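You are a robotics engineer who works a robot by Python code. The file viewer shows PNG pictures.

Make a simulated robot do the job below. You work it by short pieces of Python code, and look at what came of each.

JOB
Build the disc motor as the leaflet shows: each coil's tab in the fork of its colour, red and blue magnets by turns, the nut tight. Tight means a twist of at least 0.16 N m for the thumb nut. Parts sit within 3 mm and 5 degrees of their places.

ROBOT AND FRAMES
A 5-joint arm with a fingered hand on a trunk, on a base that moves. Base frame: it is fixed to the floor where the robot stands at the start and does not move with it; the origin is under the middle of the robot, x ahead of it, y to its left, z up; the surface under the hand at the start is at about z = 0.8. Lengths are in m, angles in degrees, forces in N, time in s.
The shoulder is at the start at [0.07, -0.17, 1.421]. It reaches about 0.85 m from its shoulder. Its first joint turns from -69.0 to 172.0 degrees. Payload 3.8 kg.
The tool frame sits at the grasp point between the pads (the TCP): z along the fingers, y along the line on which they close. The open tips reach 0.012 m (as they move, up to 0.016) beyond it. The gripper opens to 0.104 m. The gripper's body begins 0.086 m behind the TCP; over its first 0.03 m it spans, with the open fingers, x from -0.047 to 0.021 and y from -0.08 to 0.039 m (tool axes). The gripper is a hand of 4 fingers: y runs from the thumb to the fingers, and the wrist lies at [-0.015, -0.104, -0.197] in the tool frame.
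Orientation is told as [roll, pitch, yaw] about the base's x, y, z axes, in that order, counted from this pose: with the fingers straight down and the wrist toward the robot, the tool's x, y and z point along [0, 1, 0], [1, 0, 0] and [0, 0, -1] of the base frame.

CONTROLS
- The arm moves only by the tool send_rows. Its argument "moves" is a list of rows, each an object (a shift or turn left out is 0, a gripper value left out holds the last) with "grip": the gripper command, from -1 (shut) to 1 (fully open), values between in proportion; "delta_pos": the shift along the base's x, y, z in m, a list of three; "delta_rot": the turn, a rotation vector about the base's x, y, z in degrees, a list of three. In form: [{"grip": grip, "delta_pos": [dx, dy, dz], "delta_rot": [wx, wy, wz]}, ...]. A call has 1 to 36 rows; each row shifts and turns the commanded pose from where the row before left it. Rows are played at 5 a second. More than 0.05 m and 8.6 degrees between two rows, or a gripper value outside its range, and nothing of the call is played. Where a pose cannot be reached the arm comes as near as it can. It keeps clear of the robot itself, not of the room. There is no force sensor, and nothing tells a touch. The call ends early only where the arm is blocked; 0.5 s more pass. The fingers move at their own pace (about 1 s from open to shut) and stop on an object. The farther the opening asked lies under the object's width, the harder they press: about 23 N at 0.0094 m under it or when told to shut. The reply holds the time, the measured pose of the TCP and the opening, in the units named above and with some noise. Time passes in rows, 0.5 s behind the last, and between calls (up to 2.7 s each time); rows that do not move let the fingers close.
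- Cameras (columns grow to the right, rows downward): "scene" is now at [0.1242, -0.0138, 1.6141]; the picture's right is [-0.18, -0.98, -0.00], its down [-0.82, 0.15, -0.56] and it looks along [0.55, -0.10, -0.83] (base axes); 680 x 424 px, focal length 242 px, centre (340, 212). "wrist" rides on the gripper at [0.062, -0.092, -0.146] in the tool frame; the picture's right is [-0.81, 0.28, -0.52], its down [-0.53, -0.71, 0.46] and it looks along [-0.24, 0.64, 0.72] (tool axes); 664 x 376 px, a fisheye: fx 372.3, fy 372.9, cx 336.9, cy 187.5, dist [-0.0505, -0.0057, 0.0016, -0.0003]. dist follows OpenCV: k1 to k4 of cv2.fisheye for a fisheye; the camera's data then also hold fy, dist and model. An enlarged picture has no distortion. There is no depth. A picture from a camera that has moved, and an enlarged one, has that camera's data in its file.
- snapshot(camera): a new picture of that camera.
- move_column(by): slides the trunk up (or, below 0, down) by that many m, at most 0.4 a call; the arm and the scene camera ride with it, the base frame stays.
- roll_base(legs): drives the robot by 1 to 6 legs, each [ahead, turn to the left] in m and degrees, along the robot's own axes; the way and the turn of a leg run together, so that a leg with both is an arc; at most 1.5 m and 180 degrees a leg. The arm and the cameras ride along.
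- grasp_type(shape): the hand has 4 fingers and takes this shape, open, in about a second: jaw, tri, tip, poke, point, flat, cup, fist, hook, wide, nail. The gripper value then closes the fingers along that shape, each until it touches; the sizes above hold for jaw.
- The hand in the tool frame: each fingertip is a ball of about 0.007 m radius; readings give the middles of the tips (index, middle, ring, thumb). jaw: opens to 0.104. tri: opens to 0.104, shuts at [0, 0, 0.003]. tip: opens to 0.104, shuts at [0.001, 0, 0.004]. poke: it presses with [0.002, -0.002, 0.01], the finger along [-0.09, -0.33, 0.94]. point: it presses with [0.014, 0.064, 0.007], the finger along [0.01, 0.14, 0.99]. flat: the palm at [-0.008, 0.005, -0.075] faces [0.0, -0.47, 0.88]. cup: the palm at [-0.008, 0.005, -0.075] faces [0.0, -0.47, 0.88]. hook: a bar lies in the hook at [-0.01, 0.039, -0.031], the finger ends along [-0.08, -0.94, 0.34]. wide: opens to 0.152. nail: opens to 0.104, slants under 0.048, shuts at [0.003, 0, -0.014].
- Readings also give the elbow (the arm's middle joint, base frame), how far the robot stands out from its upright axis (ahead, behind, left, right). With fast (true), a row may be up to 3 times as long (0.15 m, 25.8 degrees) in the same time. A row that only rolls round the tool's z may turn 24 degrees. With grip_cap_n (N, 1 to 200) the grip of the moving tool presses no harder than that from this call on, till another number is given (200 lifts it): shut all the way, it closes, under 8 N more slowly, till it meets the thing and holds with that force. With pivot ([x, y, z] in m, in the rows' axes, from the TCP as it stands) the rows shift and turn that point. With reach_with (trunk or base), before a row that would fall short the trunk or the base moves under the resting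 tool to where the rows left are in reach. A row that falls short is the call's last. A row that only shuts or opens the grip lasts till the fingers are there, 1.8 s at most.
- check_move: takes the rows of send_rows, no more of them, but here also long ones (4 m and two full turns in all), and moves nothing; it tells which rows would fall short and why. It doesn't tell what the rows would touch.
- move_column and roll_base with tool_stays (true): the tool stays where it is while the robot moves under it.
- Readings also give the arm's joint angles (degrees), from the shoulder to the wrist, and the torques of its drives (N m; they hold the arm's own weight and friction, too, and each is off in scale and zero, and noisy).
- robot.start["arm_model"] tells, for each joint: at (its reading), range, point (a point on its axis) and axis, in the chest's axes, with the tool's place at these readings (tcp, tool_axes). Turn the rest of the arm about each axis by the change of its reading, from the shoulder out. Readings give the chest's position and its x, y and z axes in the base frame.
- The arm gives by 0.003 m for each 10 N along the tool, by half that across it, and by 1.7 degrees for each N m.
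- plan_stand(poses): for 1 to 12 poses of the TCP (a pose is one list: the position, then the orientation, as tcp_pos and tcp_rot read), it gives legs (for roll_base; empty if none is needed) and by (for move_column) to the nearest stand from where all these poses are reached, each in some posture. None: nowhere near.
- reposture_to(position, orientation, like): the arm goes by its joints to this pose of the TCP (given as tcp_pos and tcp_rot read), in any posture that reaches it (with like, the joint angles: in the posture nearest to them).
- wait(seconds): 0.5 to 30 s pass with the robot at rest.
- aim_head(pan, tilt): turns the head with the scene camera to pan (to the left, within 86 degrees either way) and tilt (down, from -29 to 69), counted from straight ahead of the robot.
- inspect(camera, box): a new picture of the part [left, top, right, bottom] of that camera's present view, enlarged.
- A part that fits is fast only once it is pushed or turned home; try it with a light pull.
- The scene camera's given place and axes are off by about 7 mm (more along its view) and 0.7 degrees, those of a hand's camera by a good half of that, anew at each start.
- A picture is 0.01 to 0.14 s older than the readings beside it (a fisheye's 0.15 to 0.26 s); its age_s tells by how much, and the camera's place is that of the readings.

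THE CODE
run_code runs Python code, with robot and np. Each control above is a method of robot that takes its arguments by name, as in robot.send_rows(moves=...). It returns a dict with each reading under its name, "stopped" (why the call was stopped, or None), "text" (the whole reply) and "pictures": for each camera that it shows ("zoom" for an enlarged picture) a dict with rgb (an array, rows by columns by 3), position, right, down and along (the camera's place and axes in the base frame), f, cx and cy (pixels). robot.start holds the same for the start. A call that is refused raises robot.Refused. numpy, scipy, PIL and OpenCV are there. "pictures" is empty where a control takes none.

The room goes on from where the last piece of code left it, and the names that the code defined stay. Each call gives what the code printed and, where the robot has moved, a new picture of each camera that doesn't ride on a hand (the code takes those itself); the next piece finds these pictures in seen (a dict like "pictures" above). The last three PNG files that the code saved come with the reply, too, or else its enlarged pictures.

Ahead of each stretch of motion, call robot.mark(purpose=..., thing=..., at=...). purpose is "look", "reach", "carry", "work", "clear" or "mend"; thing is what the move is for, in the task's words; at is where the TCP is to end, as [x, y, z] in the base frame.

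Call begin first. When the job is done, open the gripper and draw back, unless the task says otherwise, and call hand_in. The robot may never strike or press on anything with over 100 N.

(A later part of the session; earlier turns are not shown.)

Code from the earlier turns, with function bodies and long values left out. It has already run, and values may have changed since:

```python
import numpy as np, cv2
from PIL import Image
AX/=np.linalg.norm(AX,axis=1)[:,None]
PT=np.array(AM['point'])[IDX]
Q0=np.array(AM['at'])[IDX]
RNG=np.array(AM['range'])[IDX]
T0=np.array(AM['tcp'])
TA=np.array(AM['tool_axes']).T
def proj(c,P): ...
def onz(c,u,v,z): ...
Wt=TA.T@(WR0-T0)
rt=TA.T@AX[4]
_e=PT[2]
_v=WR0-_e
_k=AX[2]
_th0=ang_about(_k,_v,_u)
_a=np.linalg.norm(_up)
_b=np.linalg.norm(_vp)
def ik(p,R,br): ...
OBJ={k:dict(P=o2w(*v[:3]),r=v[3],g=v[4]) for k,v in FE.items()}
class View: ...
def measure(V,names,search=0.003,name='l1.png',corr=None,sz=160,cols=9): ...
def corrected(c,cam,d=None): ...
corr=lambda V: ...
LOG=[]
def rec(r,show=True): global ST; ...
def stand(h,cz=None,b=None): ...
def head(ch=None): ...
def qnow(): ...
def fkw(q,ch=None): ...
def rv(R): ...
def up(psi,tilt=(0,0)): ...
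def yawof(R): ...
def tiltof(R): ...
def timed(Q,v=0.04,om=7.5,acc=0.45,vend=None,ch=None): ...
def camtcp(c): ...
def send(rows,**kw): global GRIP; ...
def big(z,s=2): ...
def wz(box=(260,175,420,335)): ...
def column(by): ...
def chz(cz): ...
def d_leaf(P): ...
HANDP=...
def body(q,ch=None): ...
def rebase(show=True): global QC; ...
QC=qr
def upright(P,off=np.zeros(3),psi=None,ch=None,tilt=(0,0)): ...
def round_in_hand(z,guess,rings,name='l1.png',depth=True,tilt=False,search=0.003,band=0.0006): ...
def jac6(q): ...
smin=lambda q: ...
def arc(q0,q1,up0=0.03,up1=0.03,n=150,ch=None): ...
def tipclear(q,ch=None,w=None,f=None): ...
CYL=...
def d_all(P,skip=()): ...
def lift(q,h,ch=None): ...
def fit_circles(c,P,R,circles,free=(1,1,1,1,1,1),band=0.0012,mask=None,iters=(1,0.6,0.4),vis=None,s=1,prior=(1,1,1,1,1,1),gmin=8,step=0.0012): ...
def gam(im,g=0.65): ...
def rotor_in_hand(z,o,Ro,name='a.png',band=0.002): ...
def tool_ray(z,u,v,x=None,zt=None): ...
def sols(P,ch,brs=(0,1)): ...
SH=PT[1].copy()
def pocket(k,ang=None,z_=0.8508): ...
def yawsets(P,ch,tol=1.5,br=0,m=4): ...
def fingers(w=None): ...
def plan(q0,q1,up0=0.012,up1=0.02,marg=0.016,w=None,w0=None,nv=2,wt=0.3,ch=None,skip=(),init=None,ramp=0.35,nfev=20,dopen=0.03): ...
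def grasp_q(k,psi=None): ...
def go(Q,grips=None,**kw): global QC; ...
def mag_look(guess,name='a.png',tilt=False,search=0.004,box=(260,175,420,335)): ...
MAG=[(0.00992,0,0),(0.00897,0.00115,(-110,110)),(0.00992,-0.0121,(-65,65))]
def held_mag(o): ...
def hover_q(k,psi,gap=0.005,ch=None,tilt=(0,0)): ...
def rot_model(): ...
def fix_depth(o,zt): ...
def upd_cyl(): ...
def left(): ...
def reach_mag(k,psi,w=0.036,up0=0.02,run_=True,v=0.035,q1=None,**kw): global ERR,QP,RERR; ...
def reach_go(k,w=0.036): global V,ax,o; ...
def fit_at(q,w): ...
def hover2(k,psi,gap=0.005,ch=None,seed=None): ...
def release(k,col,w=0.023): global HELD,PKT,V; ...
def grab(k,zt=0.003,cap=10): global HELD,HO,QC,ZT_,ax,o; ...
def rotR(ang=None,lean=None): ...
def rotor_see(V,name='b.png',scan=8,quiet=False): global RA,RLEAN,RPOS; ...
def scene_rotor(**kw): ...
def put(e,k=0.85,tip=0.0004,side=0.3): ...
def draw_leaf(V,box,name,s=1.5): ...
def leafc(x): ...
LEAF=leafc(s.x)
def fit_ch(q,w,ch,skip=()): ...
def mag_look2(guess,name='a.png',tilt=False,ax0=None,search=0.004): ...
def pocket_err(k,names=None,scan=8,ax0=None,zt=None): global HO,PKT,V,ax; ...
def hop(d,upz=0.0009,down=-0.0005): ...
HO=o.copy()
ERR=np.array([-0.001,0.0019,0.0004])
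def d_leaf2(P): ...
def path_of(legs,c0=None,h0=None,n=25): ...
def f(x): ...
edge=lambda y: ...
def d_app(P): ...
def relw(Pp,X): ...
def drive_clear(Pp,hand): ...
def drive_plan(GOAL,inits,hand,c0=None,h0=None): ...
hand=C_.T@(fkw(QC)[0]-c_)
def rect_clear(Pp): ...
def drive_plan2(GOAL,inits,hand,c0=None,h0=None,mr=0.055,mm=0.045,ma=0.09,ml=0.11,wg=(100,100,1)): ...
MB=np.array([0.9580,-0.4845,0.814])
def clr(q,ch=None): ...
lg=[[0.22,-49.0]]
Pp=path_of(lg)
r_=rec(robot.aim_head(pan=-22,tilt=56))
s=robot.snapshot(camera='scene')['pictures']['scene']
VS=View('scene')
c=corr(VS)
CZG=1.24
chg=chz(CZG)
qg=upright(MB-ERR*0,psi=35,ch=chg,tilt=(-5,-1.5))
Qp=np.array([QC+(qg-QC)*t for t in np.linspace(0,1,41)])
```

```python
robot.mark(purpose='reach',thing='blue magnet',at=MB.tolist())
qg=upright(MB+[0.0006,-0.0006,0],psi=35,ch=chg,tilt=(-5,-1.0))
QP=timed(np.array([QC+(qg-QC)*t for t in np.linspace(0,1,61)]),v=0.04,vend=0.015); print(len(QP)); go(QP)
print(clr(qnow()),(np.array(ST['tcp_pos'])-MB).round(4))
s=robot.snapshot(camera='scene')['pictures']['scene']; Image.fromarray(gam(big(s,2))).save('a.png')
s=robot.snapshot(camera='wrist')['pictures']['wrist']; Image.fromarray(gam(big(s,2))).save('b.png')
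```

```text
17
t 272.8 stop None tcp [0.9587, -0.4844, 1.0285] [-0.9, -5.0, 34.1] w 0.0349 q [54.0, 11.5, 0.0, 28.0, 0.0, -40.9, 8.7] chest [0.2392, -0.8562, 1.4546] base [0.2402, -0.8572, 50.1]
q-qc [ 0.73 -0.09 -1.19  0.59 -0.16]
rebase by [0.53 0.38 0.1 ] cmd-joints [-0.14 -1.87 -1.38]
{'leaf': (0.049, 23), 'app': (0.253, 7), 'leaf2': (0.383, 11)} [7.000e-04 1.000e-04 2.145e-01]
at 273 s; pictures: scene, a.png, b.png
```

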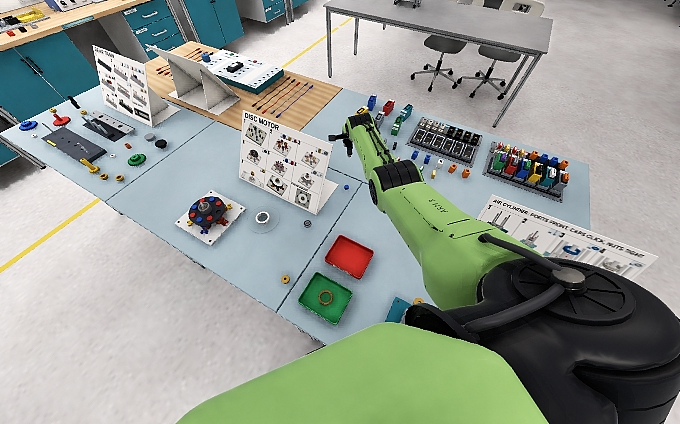

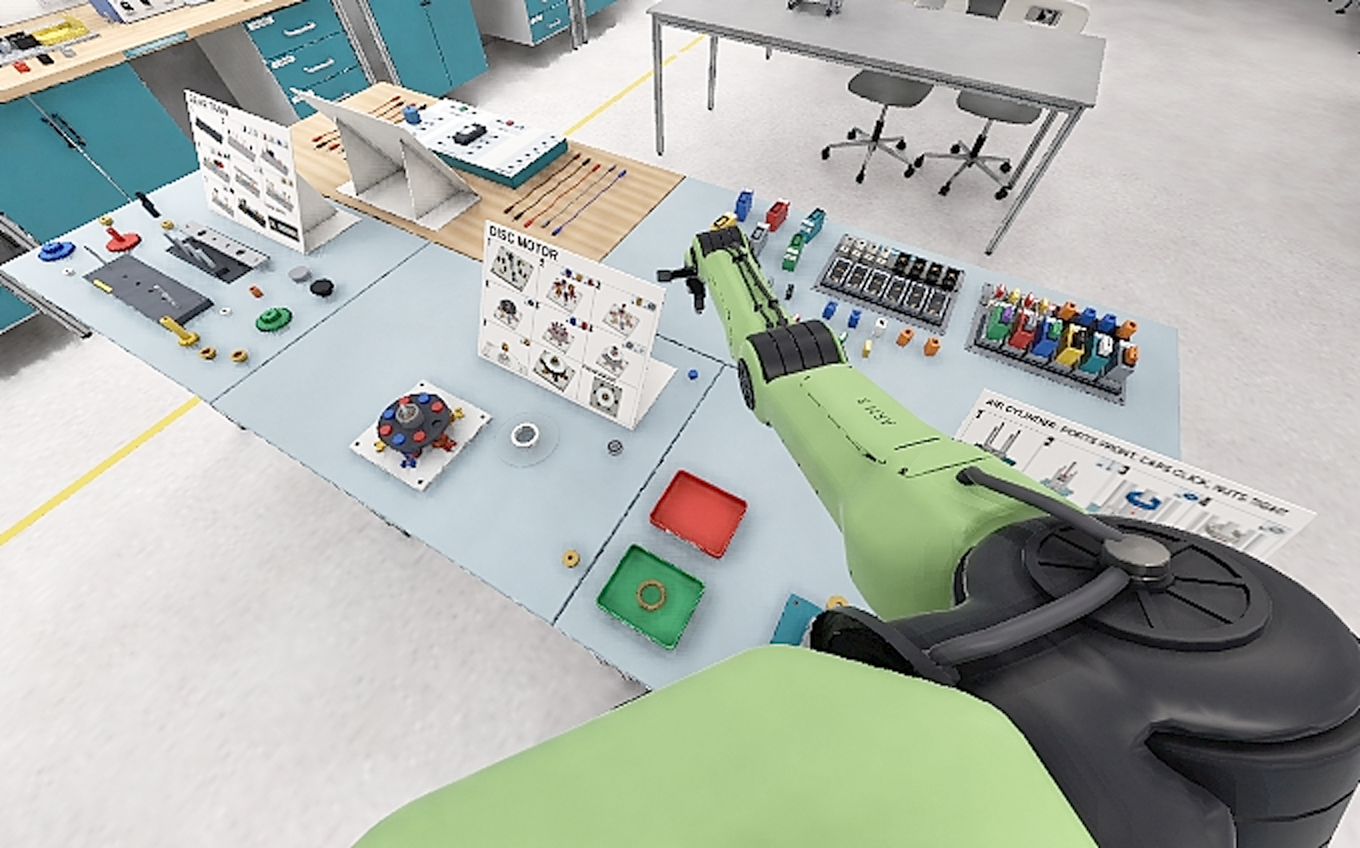

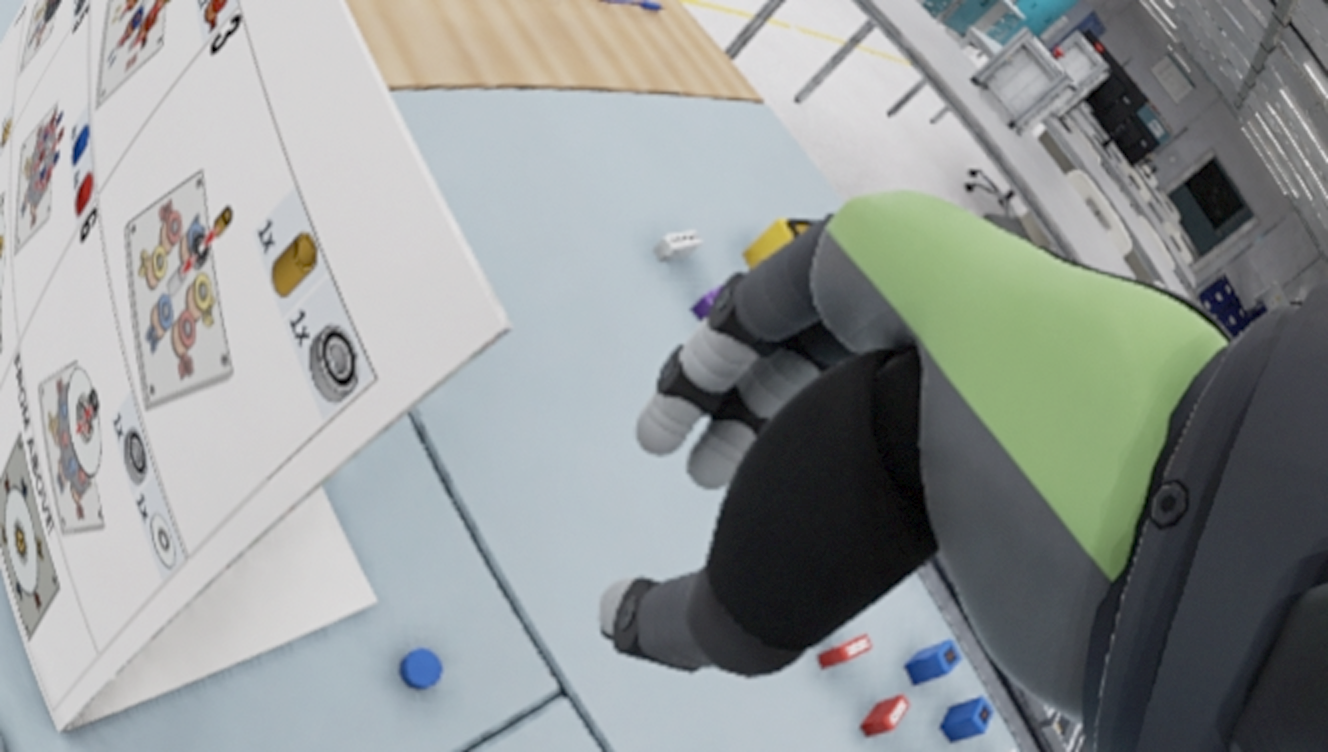

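```python
cw=corrected(s,'wrist'); print(proj(cw,LEAF[2])*2,proj(cw,LEAF[1])*2,proj(cw,OBJ['mB4']['P'])*2)
print('corner',onz(cw,510/2,329/2,1.062).round(4),'magnet',onz(cw,421/2,667/2,0.811).round(4))
assert np.linalg.norm(onz(cw,510/2,329/2,1.062)-LEAF[2])<0.012
column(-0.192); rebase()
z=wz((200,150,420,376)); p,R=camtcp(z); o,ax=round_in_hand(z,R.T@(OBJ['mB4']['P']-p),MAG,name='a.png',search=0.006); print('world off',((R@o)*1e3).round(2),p.round(4),'map',((OBJ['mB4']['P']-p)*1e3).round(2))
s=robot.snapshot(camera='scene')['pictures']['scene']; Image.fromarray(gam(big(s,2))).save('b.png')
```

```text
[[521.09703141 351.59016842]] [[ 69.50159924 742.62015601]] [[428.98245869 676.74727727]]
corner [ 0.9176 -0.4391  1.062 ] magnet [ 0.957  -0.4784  0.811 ]
t 275.6 stop None tcp [0.959, -0.4829, 0.8367] [-0.9, -5.0, 34.1] w 0.0349 q [54.1, 11.6, 0.0, 28.2, 0.0, -41.2, 8.8] chest [0.2376, -0.8573, 1.2609] base [0.2402, -0.8572, 50.1]
q-qc [ 0.64  0.01 -0.58 -0.04  0.02]
rebase by [0.82 2.14 1.3 ] cmd-joints [-0.58  0.69 -2.18]
in tool [ 0.55 -2.67 25.08] axis [ 0. -0.] r 9.93 [(43, 0.02), (8, -0.12), (23, -0.01)]
world off [ -0.49  -0.12 -25.22] [ 0.9587 -0.4824  0.8371] map [ -0.65  -2.11 -26.13]
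at 276 s; pictures: scene, a.png, b.png
```

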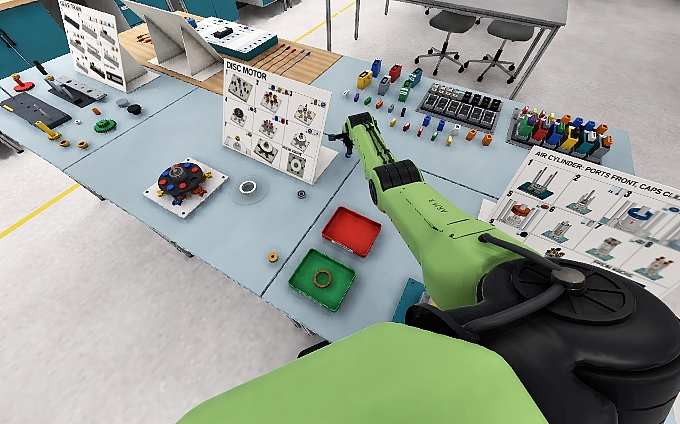

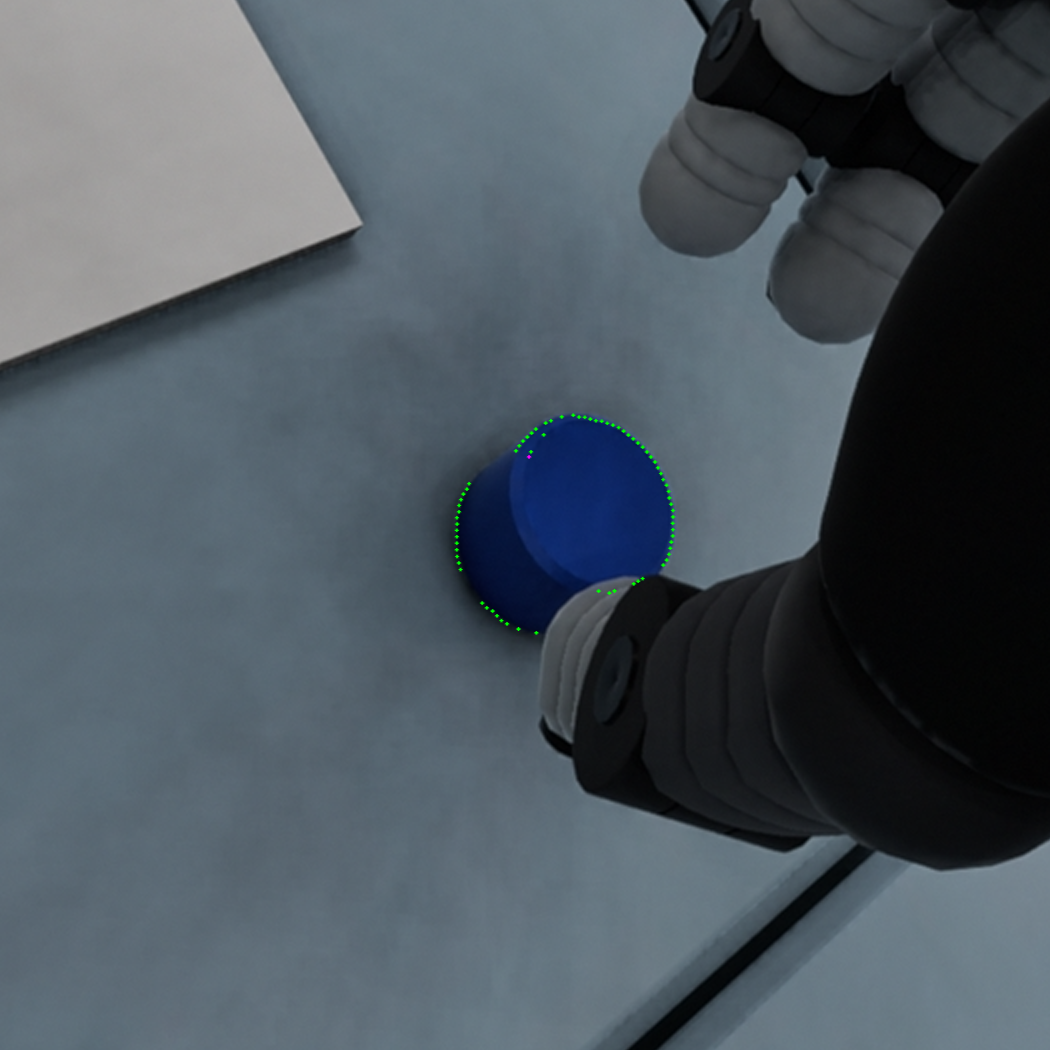

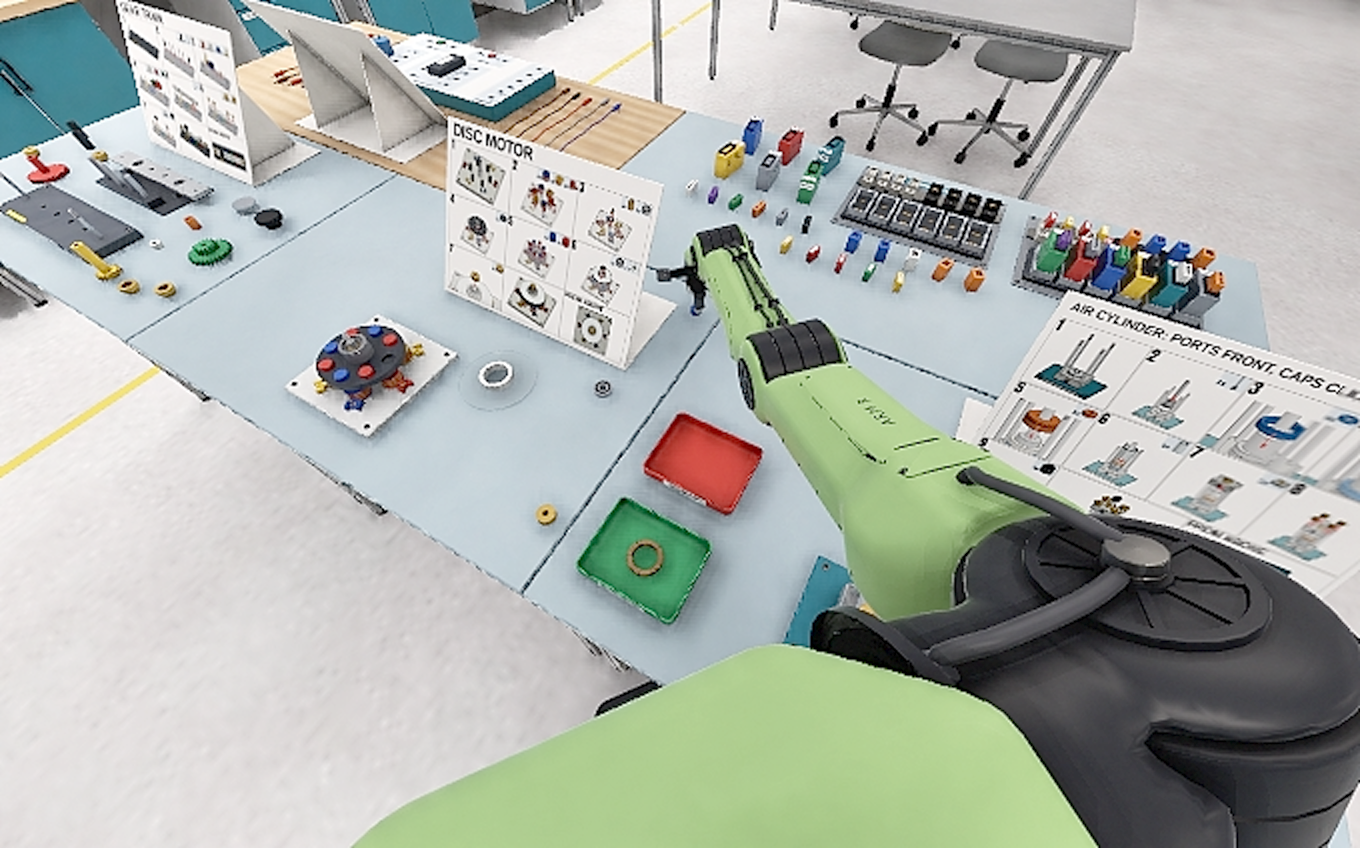

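```python
column(-0.0225); rebase()
z=wz(); p,R=camtcp(z); o,ax=round_in_hand(z,np.array([0.0002,-0.0007,0.003]),MAG,name='a.png',search=0.004); print('world off',((R@o)*1e3).round(2),p.round(4),'map',((OBJ['mB4']['P']-p)*1e3).round(2),ST['fingertips'])
```

```text
t 276.5 stop None tcp [0.9578, -0.4832, 0.8144] [-0.9, -5.0, 34.1] w 0.0354 q [54.0, 11.6, 0.0, 28.2, 0.0, -41.2, 8.8] chest [0.2375, -0.8562, 1.2393] base [0.2402, -0.8572, 50.1]
q-qc [-0.39  0.09  1.02 -0.75  0.03]
rebase by [ 0.14 -1.06 -0.86] cmd-joints [ 0.03  0.2  -1.85]
in tool [ 0.42 -0.71  1.4 ] axis [ 0. -0.] r 9.93 [(52, -0.01), (41, -0.01), (4, 0.06)]
world off [-0.71 -0.   -1.47] [ 0.9581 -0.4817  0.8156] map [-0.1  -2.83 -4.65] [[0.0094, 0.0248, 0.0043], [-0.0084, 0.0245, 0.0049], [-0.0253, -0.0069, -0.0542], [0.0005, -0.0258, 0.0026]]
at 276 s; pictures: scene, a.png
```

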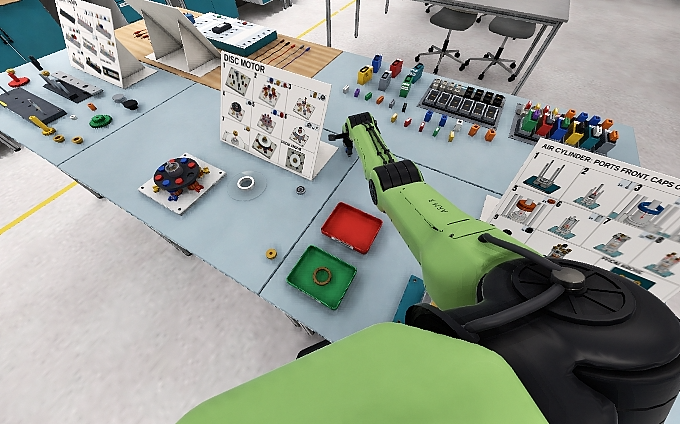

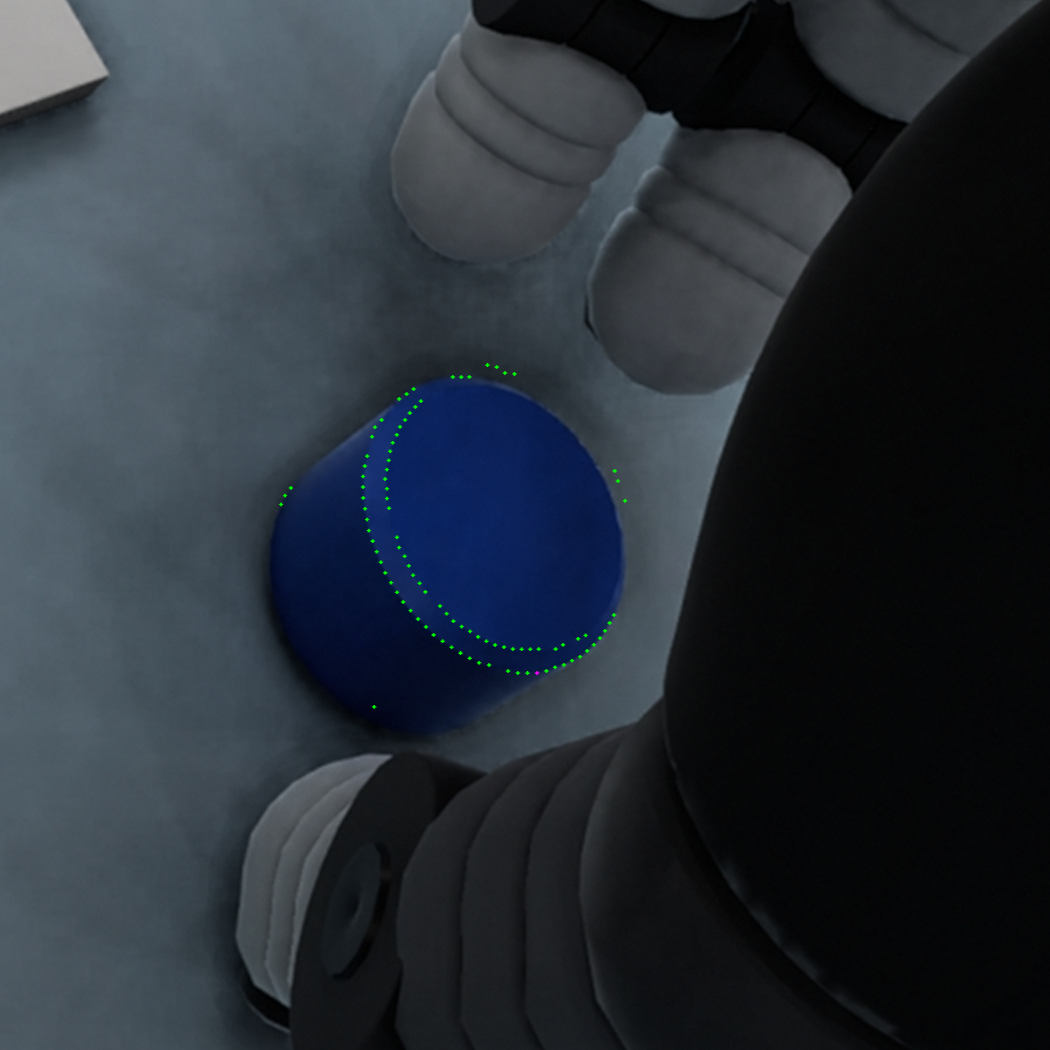

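```python
for i in range(2):
    o,ax=mag_look2(np.array([0.0002,-0.0007,0.003]))
print(ST['joint torques'],LOG[-2]['joint torques'],LOG[-3]['joint torques'])
for l in LOG[-40:]:
    if 0.015<l['gripper_width']<0.021: print(l['clock'],l['gripper_width'],l['fingertips'])
```

```text
in tool [-0.01 -0.33  3.02] axis [-0.92  5.08] [(82, 0.02), (45, 0.02), (16, -0.05)]
in tool [-0.03 -0.32  3.04] axis [-0.92  5.08] [(82, 0.01), (43, 0.02), (13, -0.05)]
[21.45, 1.88, -0.66, 5.25, 0.1, 0.86, -0.06] [22.4, 1.37, -0.7, 5.3, 0.12, 0.89, -0.07] [21.92, 1.33, -0.68, 5.69, 0.12, 0.7, -0.02]
208.8 0.0206 [[0.0093, 0.0172, 0.0041], [-0.0093, 0.018, 0.0039], [-0.0245, -0.006, -0.0587], [-0.0008, -0.0189, 0.0038]]
221.8 0.0206 [[0.0087, 0.0132, 0.0044], [-0.0079, 0.0162, 0.0042], [-0.0255, -0.0051, -0.0656], [0.0003, -0.019, 0.0022]]
225.3 0.0202 [[0.0087, 0.0132, 0.0044], [-0.0079, 0.0162, 0.0042], [-0.0255, -0.0051, -0.0656], [0.0, -0.0176, 0.0027]]
at 276 s; pictures: a.png
```

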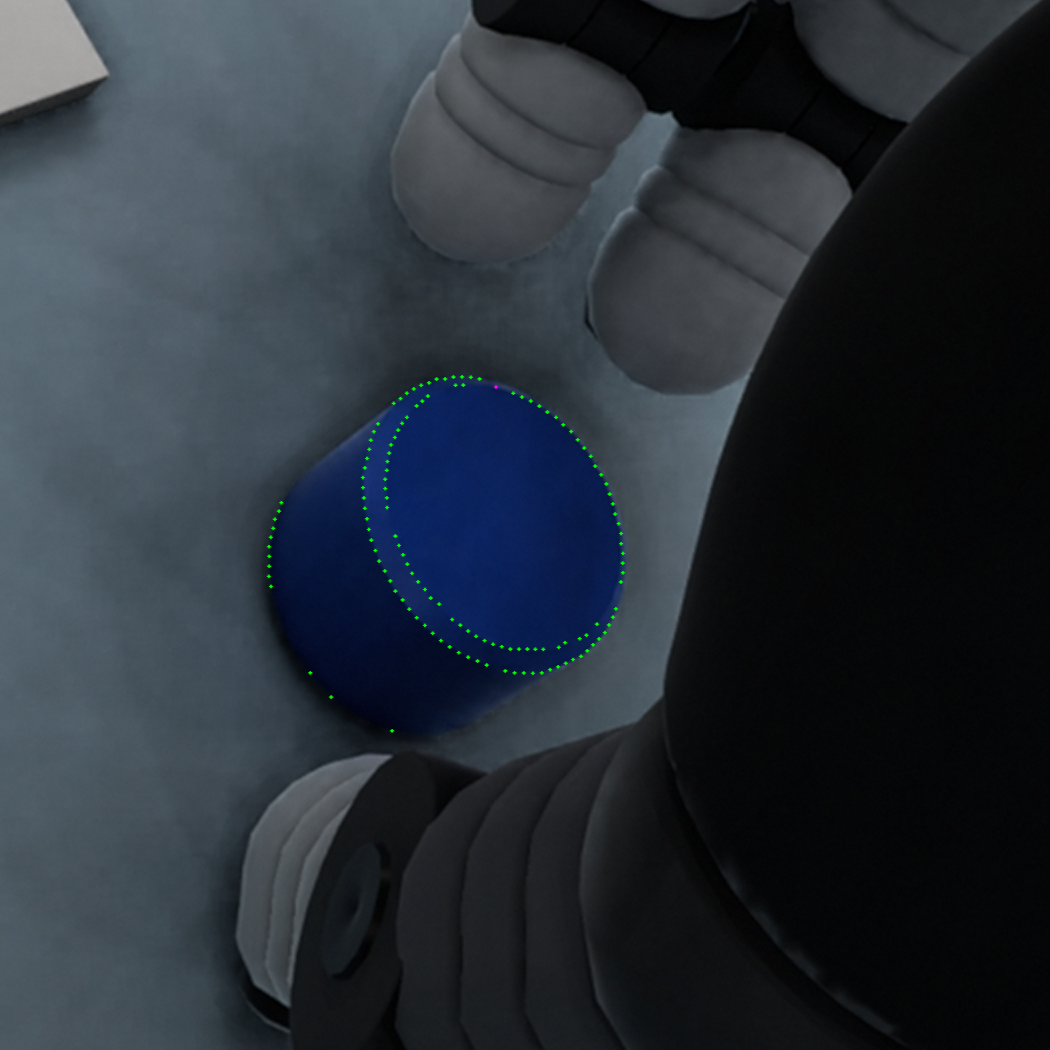

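```python
send([{'grip':-1}],grip_cap_n=10); print(ST['fingertips'])
for i in range(2): o,ax=mag_look2(np.array([-0.0005,0.0003,0.003]),tilt=True)
p,R=camtcp(wz()); print('lean in world',np.degrees((R@ax)[:2]).round(1))
```

```text
t 278.0 stop None tcp [0.9595, -0.4837, 0.8132] [-0.9, -5.0, 34.1] w 0.0136 q [54.0, 11.6, 0.0, 28.1, 0.0, -41.1, 8.8] chest [0.2376, -0.8562, 1.2394] base [0.2403, -0.8572, 50.1]
[[0.0085, 0.0113, 0.0039], [-0.0084, 0.0107, 0.004], [-0.0253, -0.0069, -0.0542], [-0.0002, -0.0178, 0.003]]
in tool [ 0.14 -0.33  4.12] axis [-0.71  4.41] [(64, -0.01), (32, -0.03), (16, 0.02)]
in tool [ 0.19 -0.44  3.96] axis [-0.71  4.47] [(61, -0.01), (34, -0.01), (16, 0.01)]
lean in world [-0.6 -0.2]
at 278 s; pictures: scene, a.png
```

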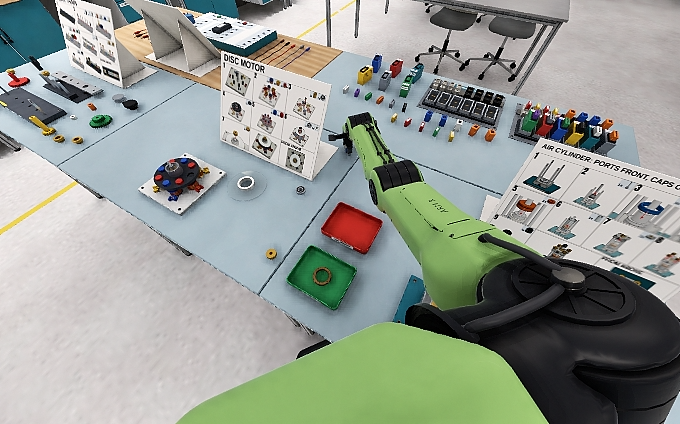

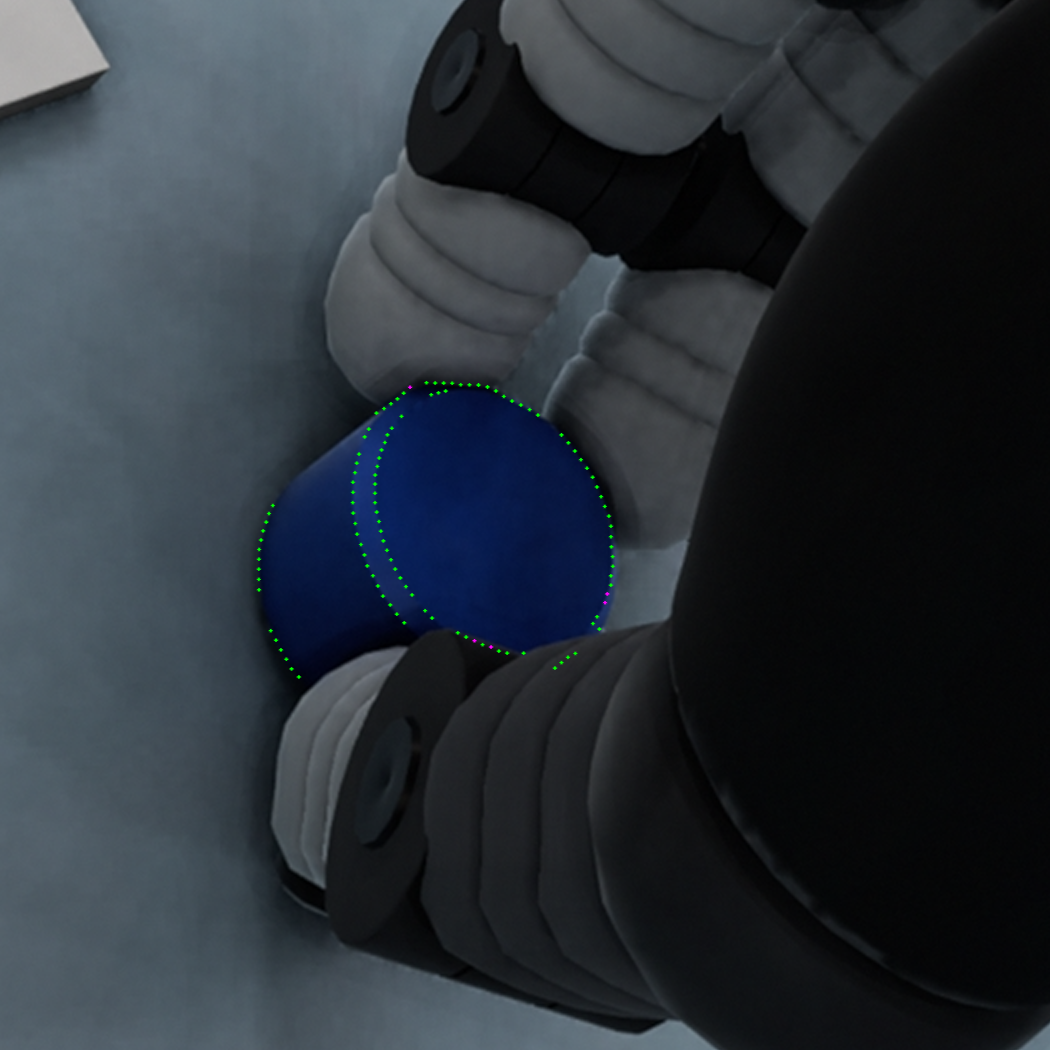

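```python
for l in LOG[-70:]:
    if 0.010<l['gripper_width']<0.0165: print(l['clock'],l['gripper_width'],l['fingertips'],l['tcp_pos'][2])
print(HO)
```

```text
144.6 0.0117 [[0.0095, 0.0129, 0.0038], [-0.0088, 0.0114, 0.0035], [-0.0259, -0.005, -0.0649], [0.0003, -0.0116, 0.0031]] 0.922
146.3 0.012 [[0.0093, 0.0115, 0.0036], [-0.0088, 0.0114, 0.0035], [-0.0259, -0.005, -0.0649], [-0.001, -0.0125, 0.0021]] 0.8993
170.8 0.0139 [[0.0086, 0.0113, 0.004], [-0.0092, 0.0133, 0.0047], [-0.0245, -0.007, -0.0604], [-0.0001, -0.0157, 0.0013]] 0.8135
171.8 0.0138 [[0.0082, 0.0113, 0.0037], [-0.0092, 0.0133, 0.0047], [-0.0251, -0.0051, -0.0658], [-0.0001, -0.0157, 0.0013]] 0.8242
174.0 0.0138 [[0.0082, 0.0113, 0.0037], [-0.0092, 0.0133, 0.0047], [-0.0251, -0.0051, -0.0658], [-0.0001, -0.0157, 0.0013]] 0.8714
175.3 0.0138 [[0.0082, 0.0113, 0.0037], [-0.0094, 0.0124, 0.0041], [-0.0251, -0.0051, -0.0658], [-0.0001, -0.0157, 0.0013]] 0.8653
180.6 0.014 [[0.0085, 0.0124, 0.0048], [-0.0088, 0.0117, 0.0033], [-0.0243, -0.0069, -0.0591], [0.0002, -0.0159, 0.003]] 0.8126
183.7 0.0125 [[0.0085, 0.0124, 0.0048], [-0.0101, 0.0113, 0.004], [-0.025, -0.0048, -0.0665], [0.0, -0.0147, 0.0033]] 0.8728
185.2 0.0124 [[0.0085, 0.0124, 0.0048], [-0.008, 0.0116, 0.0042], [-0.025, -0.0048, -0.0665], [0.0, -0.0147, 0.0033]] 0.8631
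186.5 0.0123 [[0.009, 0.011, 0.0038], [-0.008, 0.0116, 0.0042], [-0.025, -0.0048, -0.0665], [0.0, -0.0147, 0.0033]] 0.8632
192.4 0.0102 [[0.0093, 0.0128, 0.0047], [-0.009, 0.0109, 0.0029], [-0.0241, -0.0073, -0.0565], [0.0004, -0.017, 0.0029]] 0.8143
202.8 0.0127 [[0.009, 0.0107, 0.0041], [-0.0083, 0.0114, 0.0042], [-0.0246, -0.0071, -0.0556], [0.0002, -0.0181, 0.003]] 0.8148
206.3 0.0132 [[0.009, 0.0107, 0.0041], [-0.0089, 0.0116, 0.004], [-0.0244, -0.0038, -0.0665], [0.0008, -0.016, 0.0029]] 0.871
207.6 0.0134 [[0.009, 0.0107, 0.0041], [-0.0089, 0.0116, 0.004], [-0.0244, -0.0038, -0.0665], [0.0008, -0.016, 0.0029]] 0.8661
215.0 0.0135 [[0.0095, 0.0098, 0.0049], [-0.0082, 0.0143, 0.0041], [-0.025, -0.0066, -0.0552], [0.0005, -0.0179, 0.0027]] 0.8136
218.8 0.0128 [[0.0091, 0.0093, 0.0045], [-0.0084, 0.0127, 0.0045], [-0.0255, -0.0051, -0.0656], [-0.0001, -0.0147, 0.0021]] 0.8705
220.0 0.0129 [[0.0091, 0.0093, 0.0045], [-0.0084, 0.0127, 0.0045], [-0.0255, -0.0051, -0.0656], [-0.0001, -0.0147, 0.0021]] 0.8668
220.7 0.0132 [[0.0091, 0.0093, 0.0045], [-0.0084, 0.0127, 0.0045], [-0.0255, -0.0051, -0.0656], [-0.0001, -0.0147, 0.0021]] 0.8642
230.4 0.0127 [[0.0089, 0.0127, 0.003], [-0.0088, 0.0158, 0.0036], [-0.0244, -0.0073, -0.0569], [-0.0006, -0.0142, 0.0032]] 0.8133
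242.4 0.0138 [[0.0095, 0.0153, 0.0044], [-0.0087, 0.0138, 0.0049], [-0.0256, -0.0068, -0.0554], [0.0006, -0.0138, 0.0033]] 0.8146
244.8 0.0117 [[0.0088, 0.014, 0.0041], [-0.0087, 0.0138, 0.0049], [-0.025, -0.0041, -0.0655], [-0.0009, -0.014, 0.0029]] 0.9729
249.4 0.0128 [[0.0088, 0.014, 0.0041], [-0.0081, 0.0129, 0.0046], [-0.025, -0.0041, -0.0655], [0.0009, -0.0128, 0.0031]] 0.8724
250.7 0.0127 [[0.0083, 0.0135, 0.0041], [-0.0095, 0.0132, 0.0041], [-0.025, -0.0041, -0.0655], [0.0001, -0.0136, 0.0028]] 0.8648
278.0 0.0136 [[0.0085, 0.0113, 0.0039], [-0.0084, 0.0107, 0.004], [-0.0253, -0.0069, -0.0542], [-0.0002, -0.0178, 0.003]] 0.8132
[-3.41850727e-05  2.16111722e-03  2.90150615e-03]
at 278 s; pictures: none, as the robot has not moved
```

```python
HO=o.copy(); AXH=ax.copy(); HELD=held_mag(HO); CYL.pop('mB4')
robot.mark(purpose='carry',thing='blue magnet',at=(pocket(5)+[0,0,0.016]).tolist())
column(0.20); rebase()
for i in range(2): o,ax=mag_look2(HO,tilt=True,ax0=AXH)
print(ST['fingertips'])
print('AX',np.round(AX,3),'PT',np.round(PT,3),'T0',T0.round(3),'RNG',RNG,'Q0',Q0)
print('j5 axis in tool',TA.T@AX[4],'pt',TA.T@(PT[4]-T0)); print('j4 axis in tool',TA.T@AX[3],'pt',TA.T@(PT[3]-T0))
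```

```text
t 281.1 stop None tcp [0.9591, -0.4831, 1.0138] [-0.9, -5.0, 34.1] w 0.0115 q [54.1, 11.6, 0.0, 27.7, 0.0, -40.8, 8.7] chest [0.2383, -0.8557, 1.4387] base [0.2402, -0.8572, 50.1]
q-qc [-0.25  0.03  0.58 -0.35 -0.04]
rebase by [-0.57 -0.5   0.92] cmd-joints [-0.55  0.02  0.51]
in tool [0.27 0.46 3.38] axis [-0.67  3.26] [(42, 0.01), (28, -0.01), (20, 0.0)]
in tool [0.24 0.53 3.47] axis [-0.63  3.32] [(42, 0.0), (29, -0.01), (20, 0.02)]
[[0.0089, 0.0114, 0.0039], [-0.0084, 0.0107, 0.004], [-0.0248, -0.0044, -0.0658], [-0.0013, -0.0164, 0.0032]]
AX [[ 0.    -1.     0.   ]
 [-0.602  0.     0.799]
 [ 0.762  0.299  0.574]
 [ 0.762  0.299  0.574]
 [ 0.602 -0.    -0.799]] PT [[ 0.07  -0.1    0.   ]
 [ 0.07  -0.169  0.   ]
 [ 0.169 -0.493  0.038]
 [ 0.33  -0.459 -0.195]
 [ 0.364 -0.459 -0.239]] T0 [ 0.435 -0.444 -0.392] RNG [[ -66.  170.]
 [ -23.  147.]
 [   2.  144.]
 [-115.  115.]
 [-172.  172.]] Q0 [-53.   107.37 103.13 -13.13 107.36]
j5 axis in tool [5.92486488e-05 6.01806396e-01 7.98642057e-01] pt [-0.01505419 -0.07128617 -0.15330113]
j4 axis in tool [ 0.29828714  0.76226971 -0.57442996] pt [-0.01506844 -0.10438178 -0.19720444]
at 281 s; pictures: scene, a.png
```

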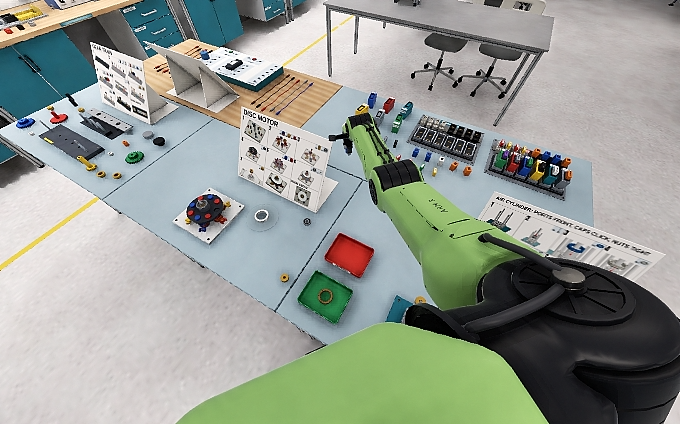

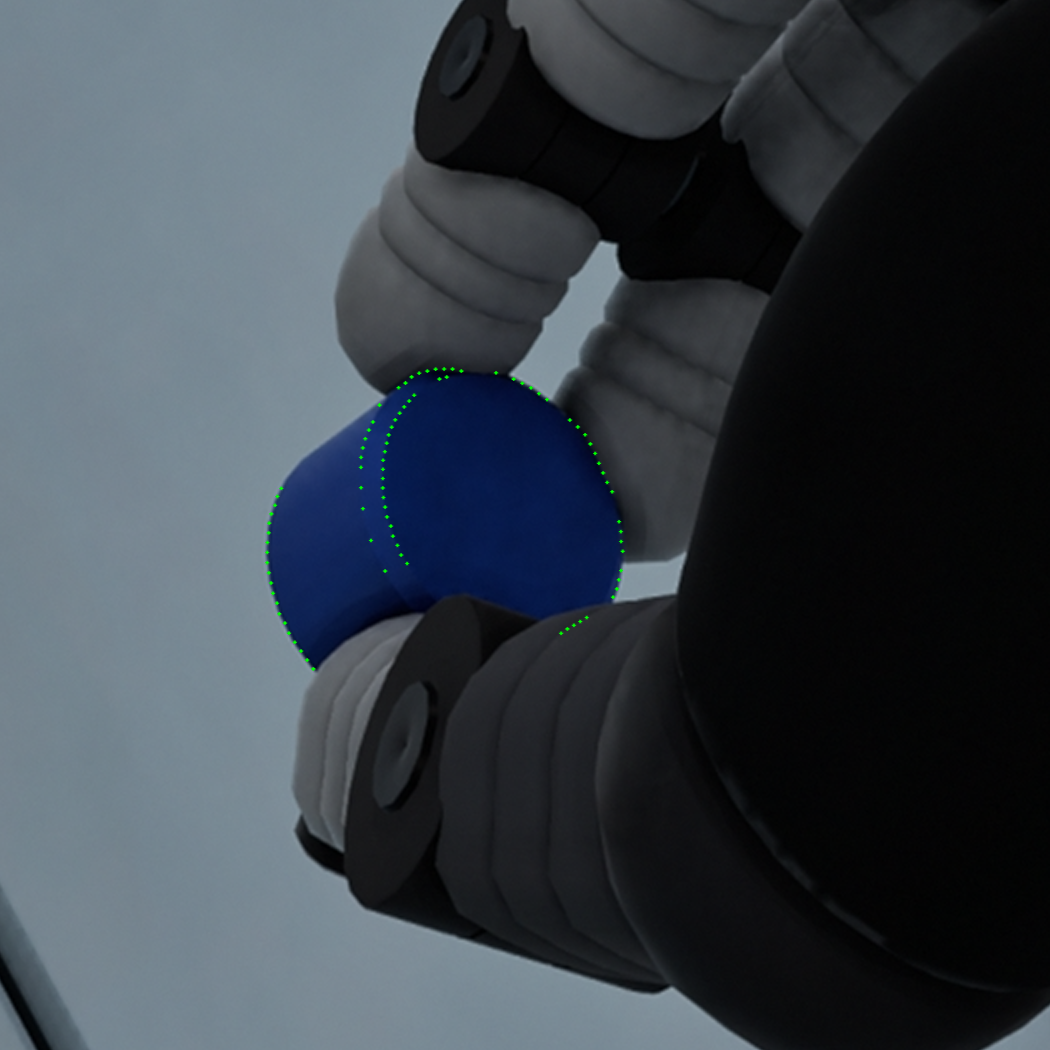

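```python
def rotv(k,th,v):
    th=th[...,None]; return v*np.cos(th)+np.cross(k,v)*np.sin(th)+k*(v@k)[...,None]*(1-np.cos(th))
def angv(k,a,b):
    a=a-k*(a@k)[...,None]; b=b-k*(b@k)[...,None]; return np.arctan2(np.cross(a,b)@k,(a*b).sum(-1))
def ikv(p,R,br):
    w_=p+R@Wt-SH; d2=(w_*w_).sum(-1); A_,B_=LA,LB; c=(A_*A_+B_*B_-d2)/(2*A_*B_); ok=np.abs(c)<=1; ac=np.arccos(np.clip(c,-1,1))
    q4=np.maximum((Q0[2]+np.degrees(_th0+ac)+180)%360-180,(Q0[2]+np.degrees(_th0-ac)+180)%360-180); t4=np.radians(q4-Q0[2])
    w0=rotv(_k,t4,np.broadcast_to(_v,w_.shape))+_e-SH; k1,k2=AX[0],AX[1]; kk=k1@k2
    al=(kk*(w0@k2)-w_@k1)/(kk*kk-1); be=(kk*(w_@k1)-w0@k2)/(kk*kk-1); cr=np.cross(k1,k2); g2=((w0*w0).sum(-1)-al*al-be*be-2*al*be*kk)/(cr@cr); ok&=g2>=0; g=np.sqrt(np.abs(g2)); S=[]
    for s_ in (1,-1):
        z_=al[...,None]*k1+be[...,None]*k2+s_*g[...,None]*cr; S.append(((Q0[1]+np.degrees(angv(k2,w0,z_))+120)%360-120,(Q0[0]+np.degrees(angv(k1,z_,w_))+150)%360-150))
    sw=(S[0][0]>S[1][0])^(br==1); q2=np.where(sw,S[1][0],S[0][0]); q1=np.where(sw,S[1][1],S[0][1]); t1=np.radians(q1-Q0[0]); t2=np.radians(q2-Q0[1])
    back=lambda v: rotv(_k,-t4,rotv(k2,-t2,rotv(k1,-t1,np.broadcast_to(v,w_.shape))))
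    rr=back(R@rt); res=np.degrees(np.arcsin(np.clip(rr@AX[3],-1,1))); t6=angv(AX[3],np.broadcast_to(AX[4],w_.shape),rr); t7=angv(AX[4],np.broadcast_to(TA[:,0],w_.shape),rotv(AX[3],-t6,back(R[...,0])))
    q=np.stack([q1,q2,q4,(Q0[3]+np.degrees(t6)+180)%360-180,(Q0[4]+np.degrees(t7)+180)%360-180],-1); return q,res,ok
LA,LB=_a,_b; print(LA,LB)
p=np.array([0.3,-0.39,-0.44]); print(ik(p,up(-50),0),ikv(p[None],up(-50)[None],0))
YW=np.arange(-180,180,3.); RY=np.array([up(y) for y in YW])
xs=np.arange(-0.1,0.62,0.02); ys=np.arange(-0.8,-0.1,0.02); res_=[]
for br in (0,1):
  for cz in np.arange(1.0,1.49,0.02):
    G=np.stack(np.meshgrid(xs,ys,[0.897-cz],indexing='ij'),-1).reshape(-1,3); q,rs,ok=ikv(G[:,None,:],RY[None],br)
    ok&=((q>RNG[:,0]+4)&(q<RNG[:,1]-4)).all(-1)&(q[...,1]>-2)
    for tol in (2.0,):
        g=ok&(np.abs(rs)<tol); run_=np.zeros(len(G),int); best=np.zeros(len(G),int); end=np.zeros(len(G),int)
        for i in range(len(YW)):
            jump=np.abs(q[:,i]-q[:,i-1]).max(-1)>25; run_=np.where(g[:,i],np.where(jump,1,run_+1),0); b=run_>best; best[b]=run_[b]; end[b]=i
        j=best.argmax(); print(br,round(cz,2),G[j,:2].round(2),'span',(best[j]-1)*3,'yaw',YW[end[j]-best[j]+1],YW[end[j]],q[j,end[j]-best[j]+1].round(0),q[j,end[j]].round(0))
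```

```text
0.3407876146167422 0.28502371536831084
(array([-37.07225081,  55.70207675, 129.50448383, -77.1004786 ,
        91.10969253]), np.float64(-4.254698271344486)) (array([[-37.07225081,  55.70207675, 129.50448383, -77.1004786 ,
         91.10969253]]), array([-4.25469827]), array([ True]))
0 1.0 [ 0.42 -0.8 ] span 6 yaw -66.0 -60.0 [ 88.  62.  21. -73.   4.] [ 91.  62.  18. -71.  -2.]
0 1.02 [ 0.46 -0.78] span 6 yaw -66.0 -60.0 [ 85.  58.  20. -71.   9.] [ 86.  59.  19. -70.   3.]
0 1.04 [ 0.36 -0.76] span 3 yaw -117.0 -114.0 [  56.   64.   50. -104.   62.] [  53.   66.   52. -104.   60.]
0 1.06 [ 0.36 -0.76] span 3 yaw -120.0 -117.0 [  54.   63.   48. -103.   66.] [  51.   65.   51. -103.   64.]
0 1.08 [ 0.42 -0.72] span 3 yaw -111.0 -108.0 [  52.   57.   54. -103.   65.] [  50.   59.   56. -103.   63.]
0 1.1 [ 0.34 -0.76] span 3 yaw -132.0 -129.0 [  51.   63.   43. -104.   78.] [  47.   64.   47. -104.   76.]
0 1.12 [ 0.4  -0.74] span 3 yaw -117.0 -114.0 [ 50.  58.  47. -99.  70.] [ 47.  59.  49. -98.  69.]
0 1.14 [ 0.32 -0.74] span 3 yaw -150.0 -147.0 [  49.   61.   39. -110.   95.] [  45.   62.   43. -110.   93.]
0 1.16 [ 0.36 -0.74] span 3 yaw -135.0 -132.0 [  47.   58.   41. -102.   86.] [  44.   59.   44. -102.   84.]
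0 1.18 [ 0.46 -0.64] span 6 yaw -114.0 -108.0 [  40.   48.   62. -107.   81.] [  36.   50.   66. -105.   77.]
0 1.2 [ 0.42 -0.66] span 6 yaw -132.0 -126.0 [  41.   49.   53. -109.   94.] [  37.   51.   58. -108.   90.]
0 1.22 [ 0.4  -0.66] span 6 yaw -144.0 -138.0 [  42.   49.   47. -111.  104.] [  38.   50.   53. -110.   99.]
0 1.24 [ 0.42 -0.64] span 6 yaw -135.0 -129.0 [  38.   46.   53. -109.  100.] [  34.   48.   58. -108.   96.]
0 1.26 [ 0.42 -0.62] span 12 yaw -141.0 -129.0 [  38.   44.   52. -111.  107.] [  30.   46.   62. -109.   99.]
0 1.28 [ 0.44 -0.58] span 12 yaw -126.0 -114.0 [  29.   41.   65. -110.  101.] [  23.   43.   73. -106.   93.]
0 1.3 [ 0.4  -0.62] span 15 yaw -156.0 -141.0 [  42.   42.   36. -107.  120.] [  31.   44.   52. -107.  109.]
0 1.32 [ 0.24 -0.38] span 36 yaw -87.0 -51.0 [ -32.   44.  136. -109.  109.] [-57.  71. 139. -77. 114.]
0 1.34 [ 0.42 -0.56] span 48 yaw -162.0 -114.0 [  42.   36.   34. -108.  131.] [  17.   40.   73. -101.   98.]
0 1.36 [ 0.26 -0.4 ] span 51 yaw -99.0 -48.0 [ -24.   37.  123. -110.  111.] [-49.  60. 128. -68.  98.]
0 1.38 [ 0.28 -0.42] span 78 yaw -108.0 -30.0 [ -17.   35.  113. -110.  114.] [-51.  67. 118. -47.  91.]
0 1.4 [ 0.28 -0.44] span 87 yaw -108.0 -21.0 [ -17.   37.  108. -105.  115.] [-51.  67. 110. -33.  83.]
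0 1.42 [ 0.28 -0.46] span 96 yaw -105.0 -9.0 [-18.  38. 103. -97. 113.] [-49.  65. 100. -17.  72.]
0 1.44 [ 0.26 -0.46] span 102 yaw -111.0 -9.0 [-19.  36. 100. -97. 118.] [-48.  60.  97. -14.  67.]
0 1.46 [ 0.26 -0.48] span 90 yaw -111.0 -21.0 [-18.  36.  93. -91. 117.] [-43.  54.  93. -20.  70.]
0 1.48 [ 0.26 -0.5 ] span 78 yaw -111.0 -33.0 [-16.  36.  86. -86. 116.] [-38.  49.  88. -25.  73.]
1 1.0 [ 0.48 -0.46] span 33 yaw 81.0 114.0 [-40. 130.  57.  87.  67.] [-56. 139.  38. 110.  36.]
1 1.02 [ 0.48 -0.46] span 39 yaw 81.0 120.0 [-42. 130.  58.  85.  66.] [-59. 140.  38. 110.  30.]
1 1.04 [ 0.48 -0.46] span 39 yaw 81.0 120.0 [-44. 129.  59.  83.  64.] [-61. 140.  39. 107.  30.]
1 1.06 [ 0.48 -0.46] span 39 yaw 78.0 117.0 [-44. 128.  62.  78.  66.] [-62. 139.  41. 104.  31.]
1 1.08 [ 0.48 -0.44] span 42 yaw 78.0 120.0 [-44. 128.  68.  72.  66.] [-60. 140.  49.  98.  30.]
1 1.1 [ 0.48 -0.42] span 48 yaw 75.0 123.0 [-43. 127.  74.  64.  68.] [-60. 141.  54.  94.  28.]
1 1.12 [ 0.46 -0.34] span 33 yaw 84.0 117.0 [-41. 131.  91.  54.  65.] [-51. 143.  79.  74.  38.]
1 1.14 [ 0.46 -0.36] span 42 yaw 81.0 123.0 [-44. 129.  88.  54.  64.] [-56. 143.  74.  77.  31.]
1 1.16 [ 0.46 -0.38] span 48 yaw 75.0 123.0 [-46. 125.  86.  51.  66.] [-60. 142.  69.  79.  28.]
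1 1.18 [ 0.44 -0.34] span 45 yaw 78.0 123.0 [-46. 126.  96.  43.  64.] [-58. 143.  81.  68.  30.]
1 1.2 [ 0.4  -0.24] span 54 yaw 12.0 66.0 [-46. 131. 140. -39. 122.] [-45. 129. 121.  12.  76.]
1 1.22 [ 0.42 -0.28] span 51 yaw 6.0 57.0 [-48. 127. 132. -37. 122.] [-47. 124. 114.  11.  78.]
1 1.24 [ 0.4  -0.28] span 69 yaw -9.0 60.0 [-57. 134. 137. -53. 142.] [-50. 122. 115.  11.  72.]
1 1.26 [ 0.42 -0.34] span 54 yaw -9.0 45.0 [-55. 121. 126. -41. 128.] [-51. 115. 108.  10.  79.]
1 1.28 [ 0.42 -0.38] span 45 yaw -15.0 30.0 [-57. 117. 120. -39. 130.] [-52. 109. 105.   3.  85.]
1 1.3 [ 0.4 -0.4] span 30 yaw -24.0 6.0 [-61. 116. 120. -45. 136.] [-51. 100. 112. -18.  96.]
1 1.32 [ 0.4  -0.48] span 27 yaw -30.0 -3.0 [-61. 109. 106. -34. 134.] [-55. 100.  99. -11. 102.]
1 1.34 [ 0.36 -0.6 ] span 12 yaw -39.0 -27.0 [-61.  99.  88. -20. 131.] [-60.  96.  84. -10. 119.]
1 1.36 [ 0.3 -0.4] span 0 yaw 45.0 45.0 [-61.  93. 101.  14.  54.] [-61.  93. 101.  14.  54.]
1 1.38 [-0.1 -0.8] span -3 yaw -177.0 -180.0 [190. 102.  11.  66. -79.] [196.  99.  11.  72. -81.]
1 1.4 [-0.1 -0.8] span -3 yaw -177.0 -180.0 [191. 102.  11.  66. -79.] [197.  99.  11.  72. -81.]
1 1.42 [-0.1 -0.8] span -3 yaw -177.0 -180.0 [192. 102.  11.  67. -79.] [198.  99.  11.  73. -81.]
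1 1.44 [-0.1 -0.8] span -3 yaw -177.0 -180.0 [192. 102.  11.  67. -79.] [198.  99.  11.  73. -81.]
1 1.46 [-0.1 -0.8] span -3 yaw -177.0 -180.0 [193. 102.  11.  67. -79.] [199.  99.  11.  73. -81.]
1 1.48 [-0.1 -0.8] span -3 yaw -177.0 -180.0 [193. 102.  11.  67. -79.] [199.  99.  11.  73. -81.]
at 281 s; pictures: none, as the robot has not moved
```

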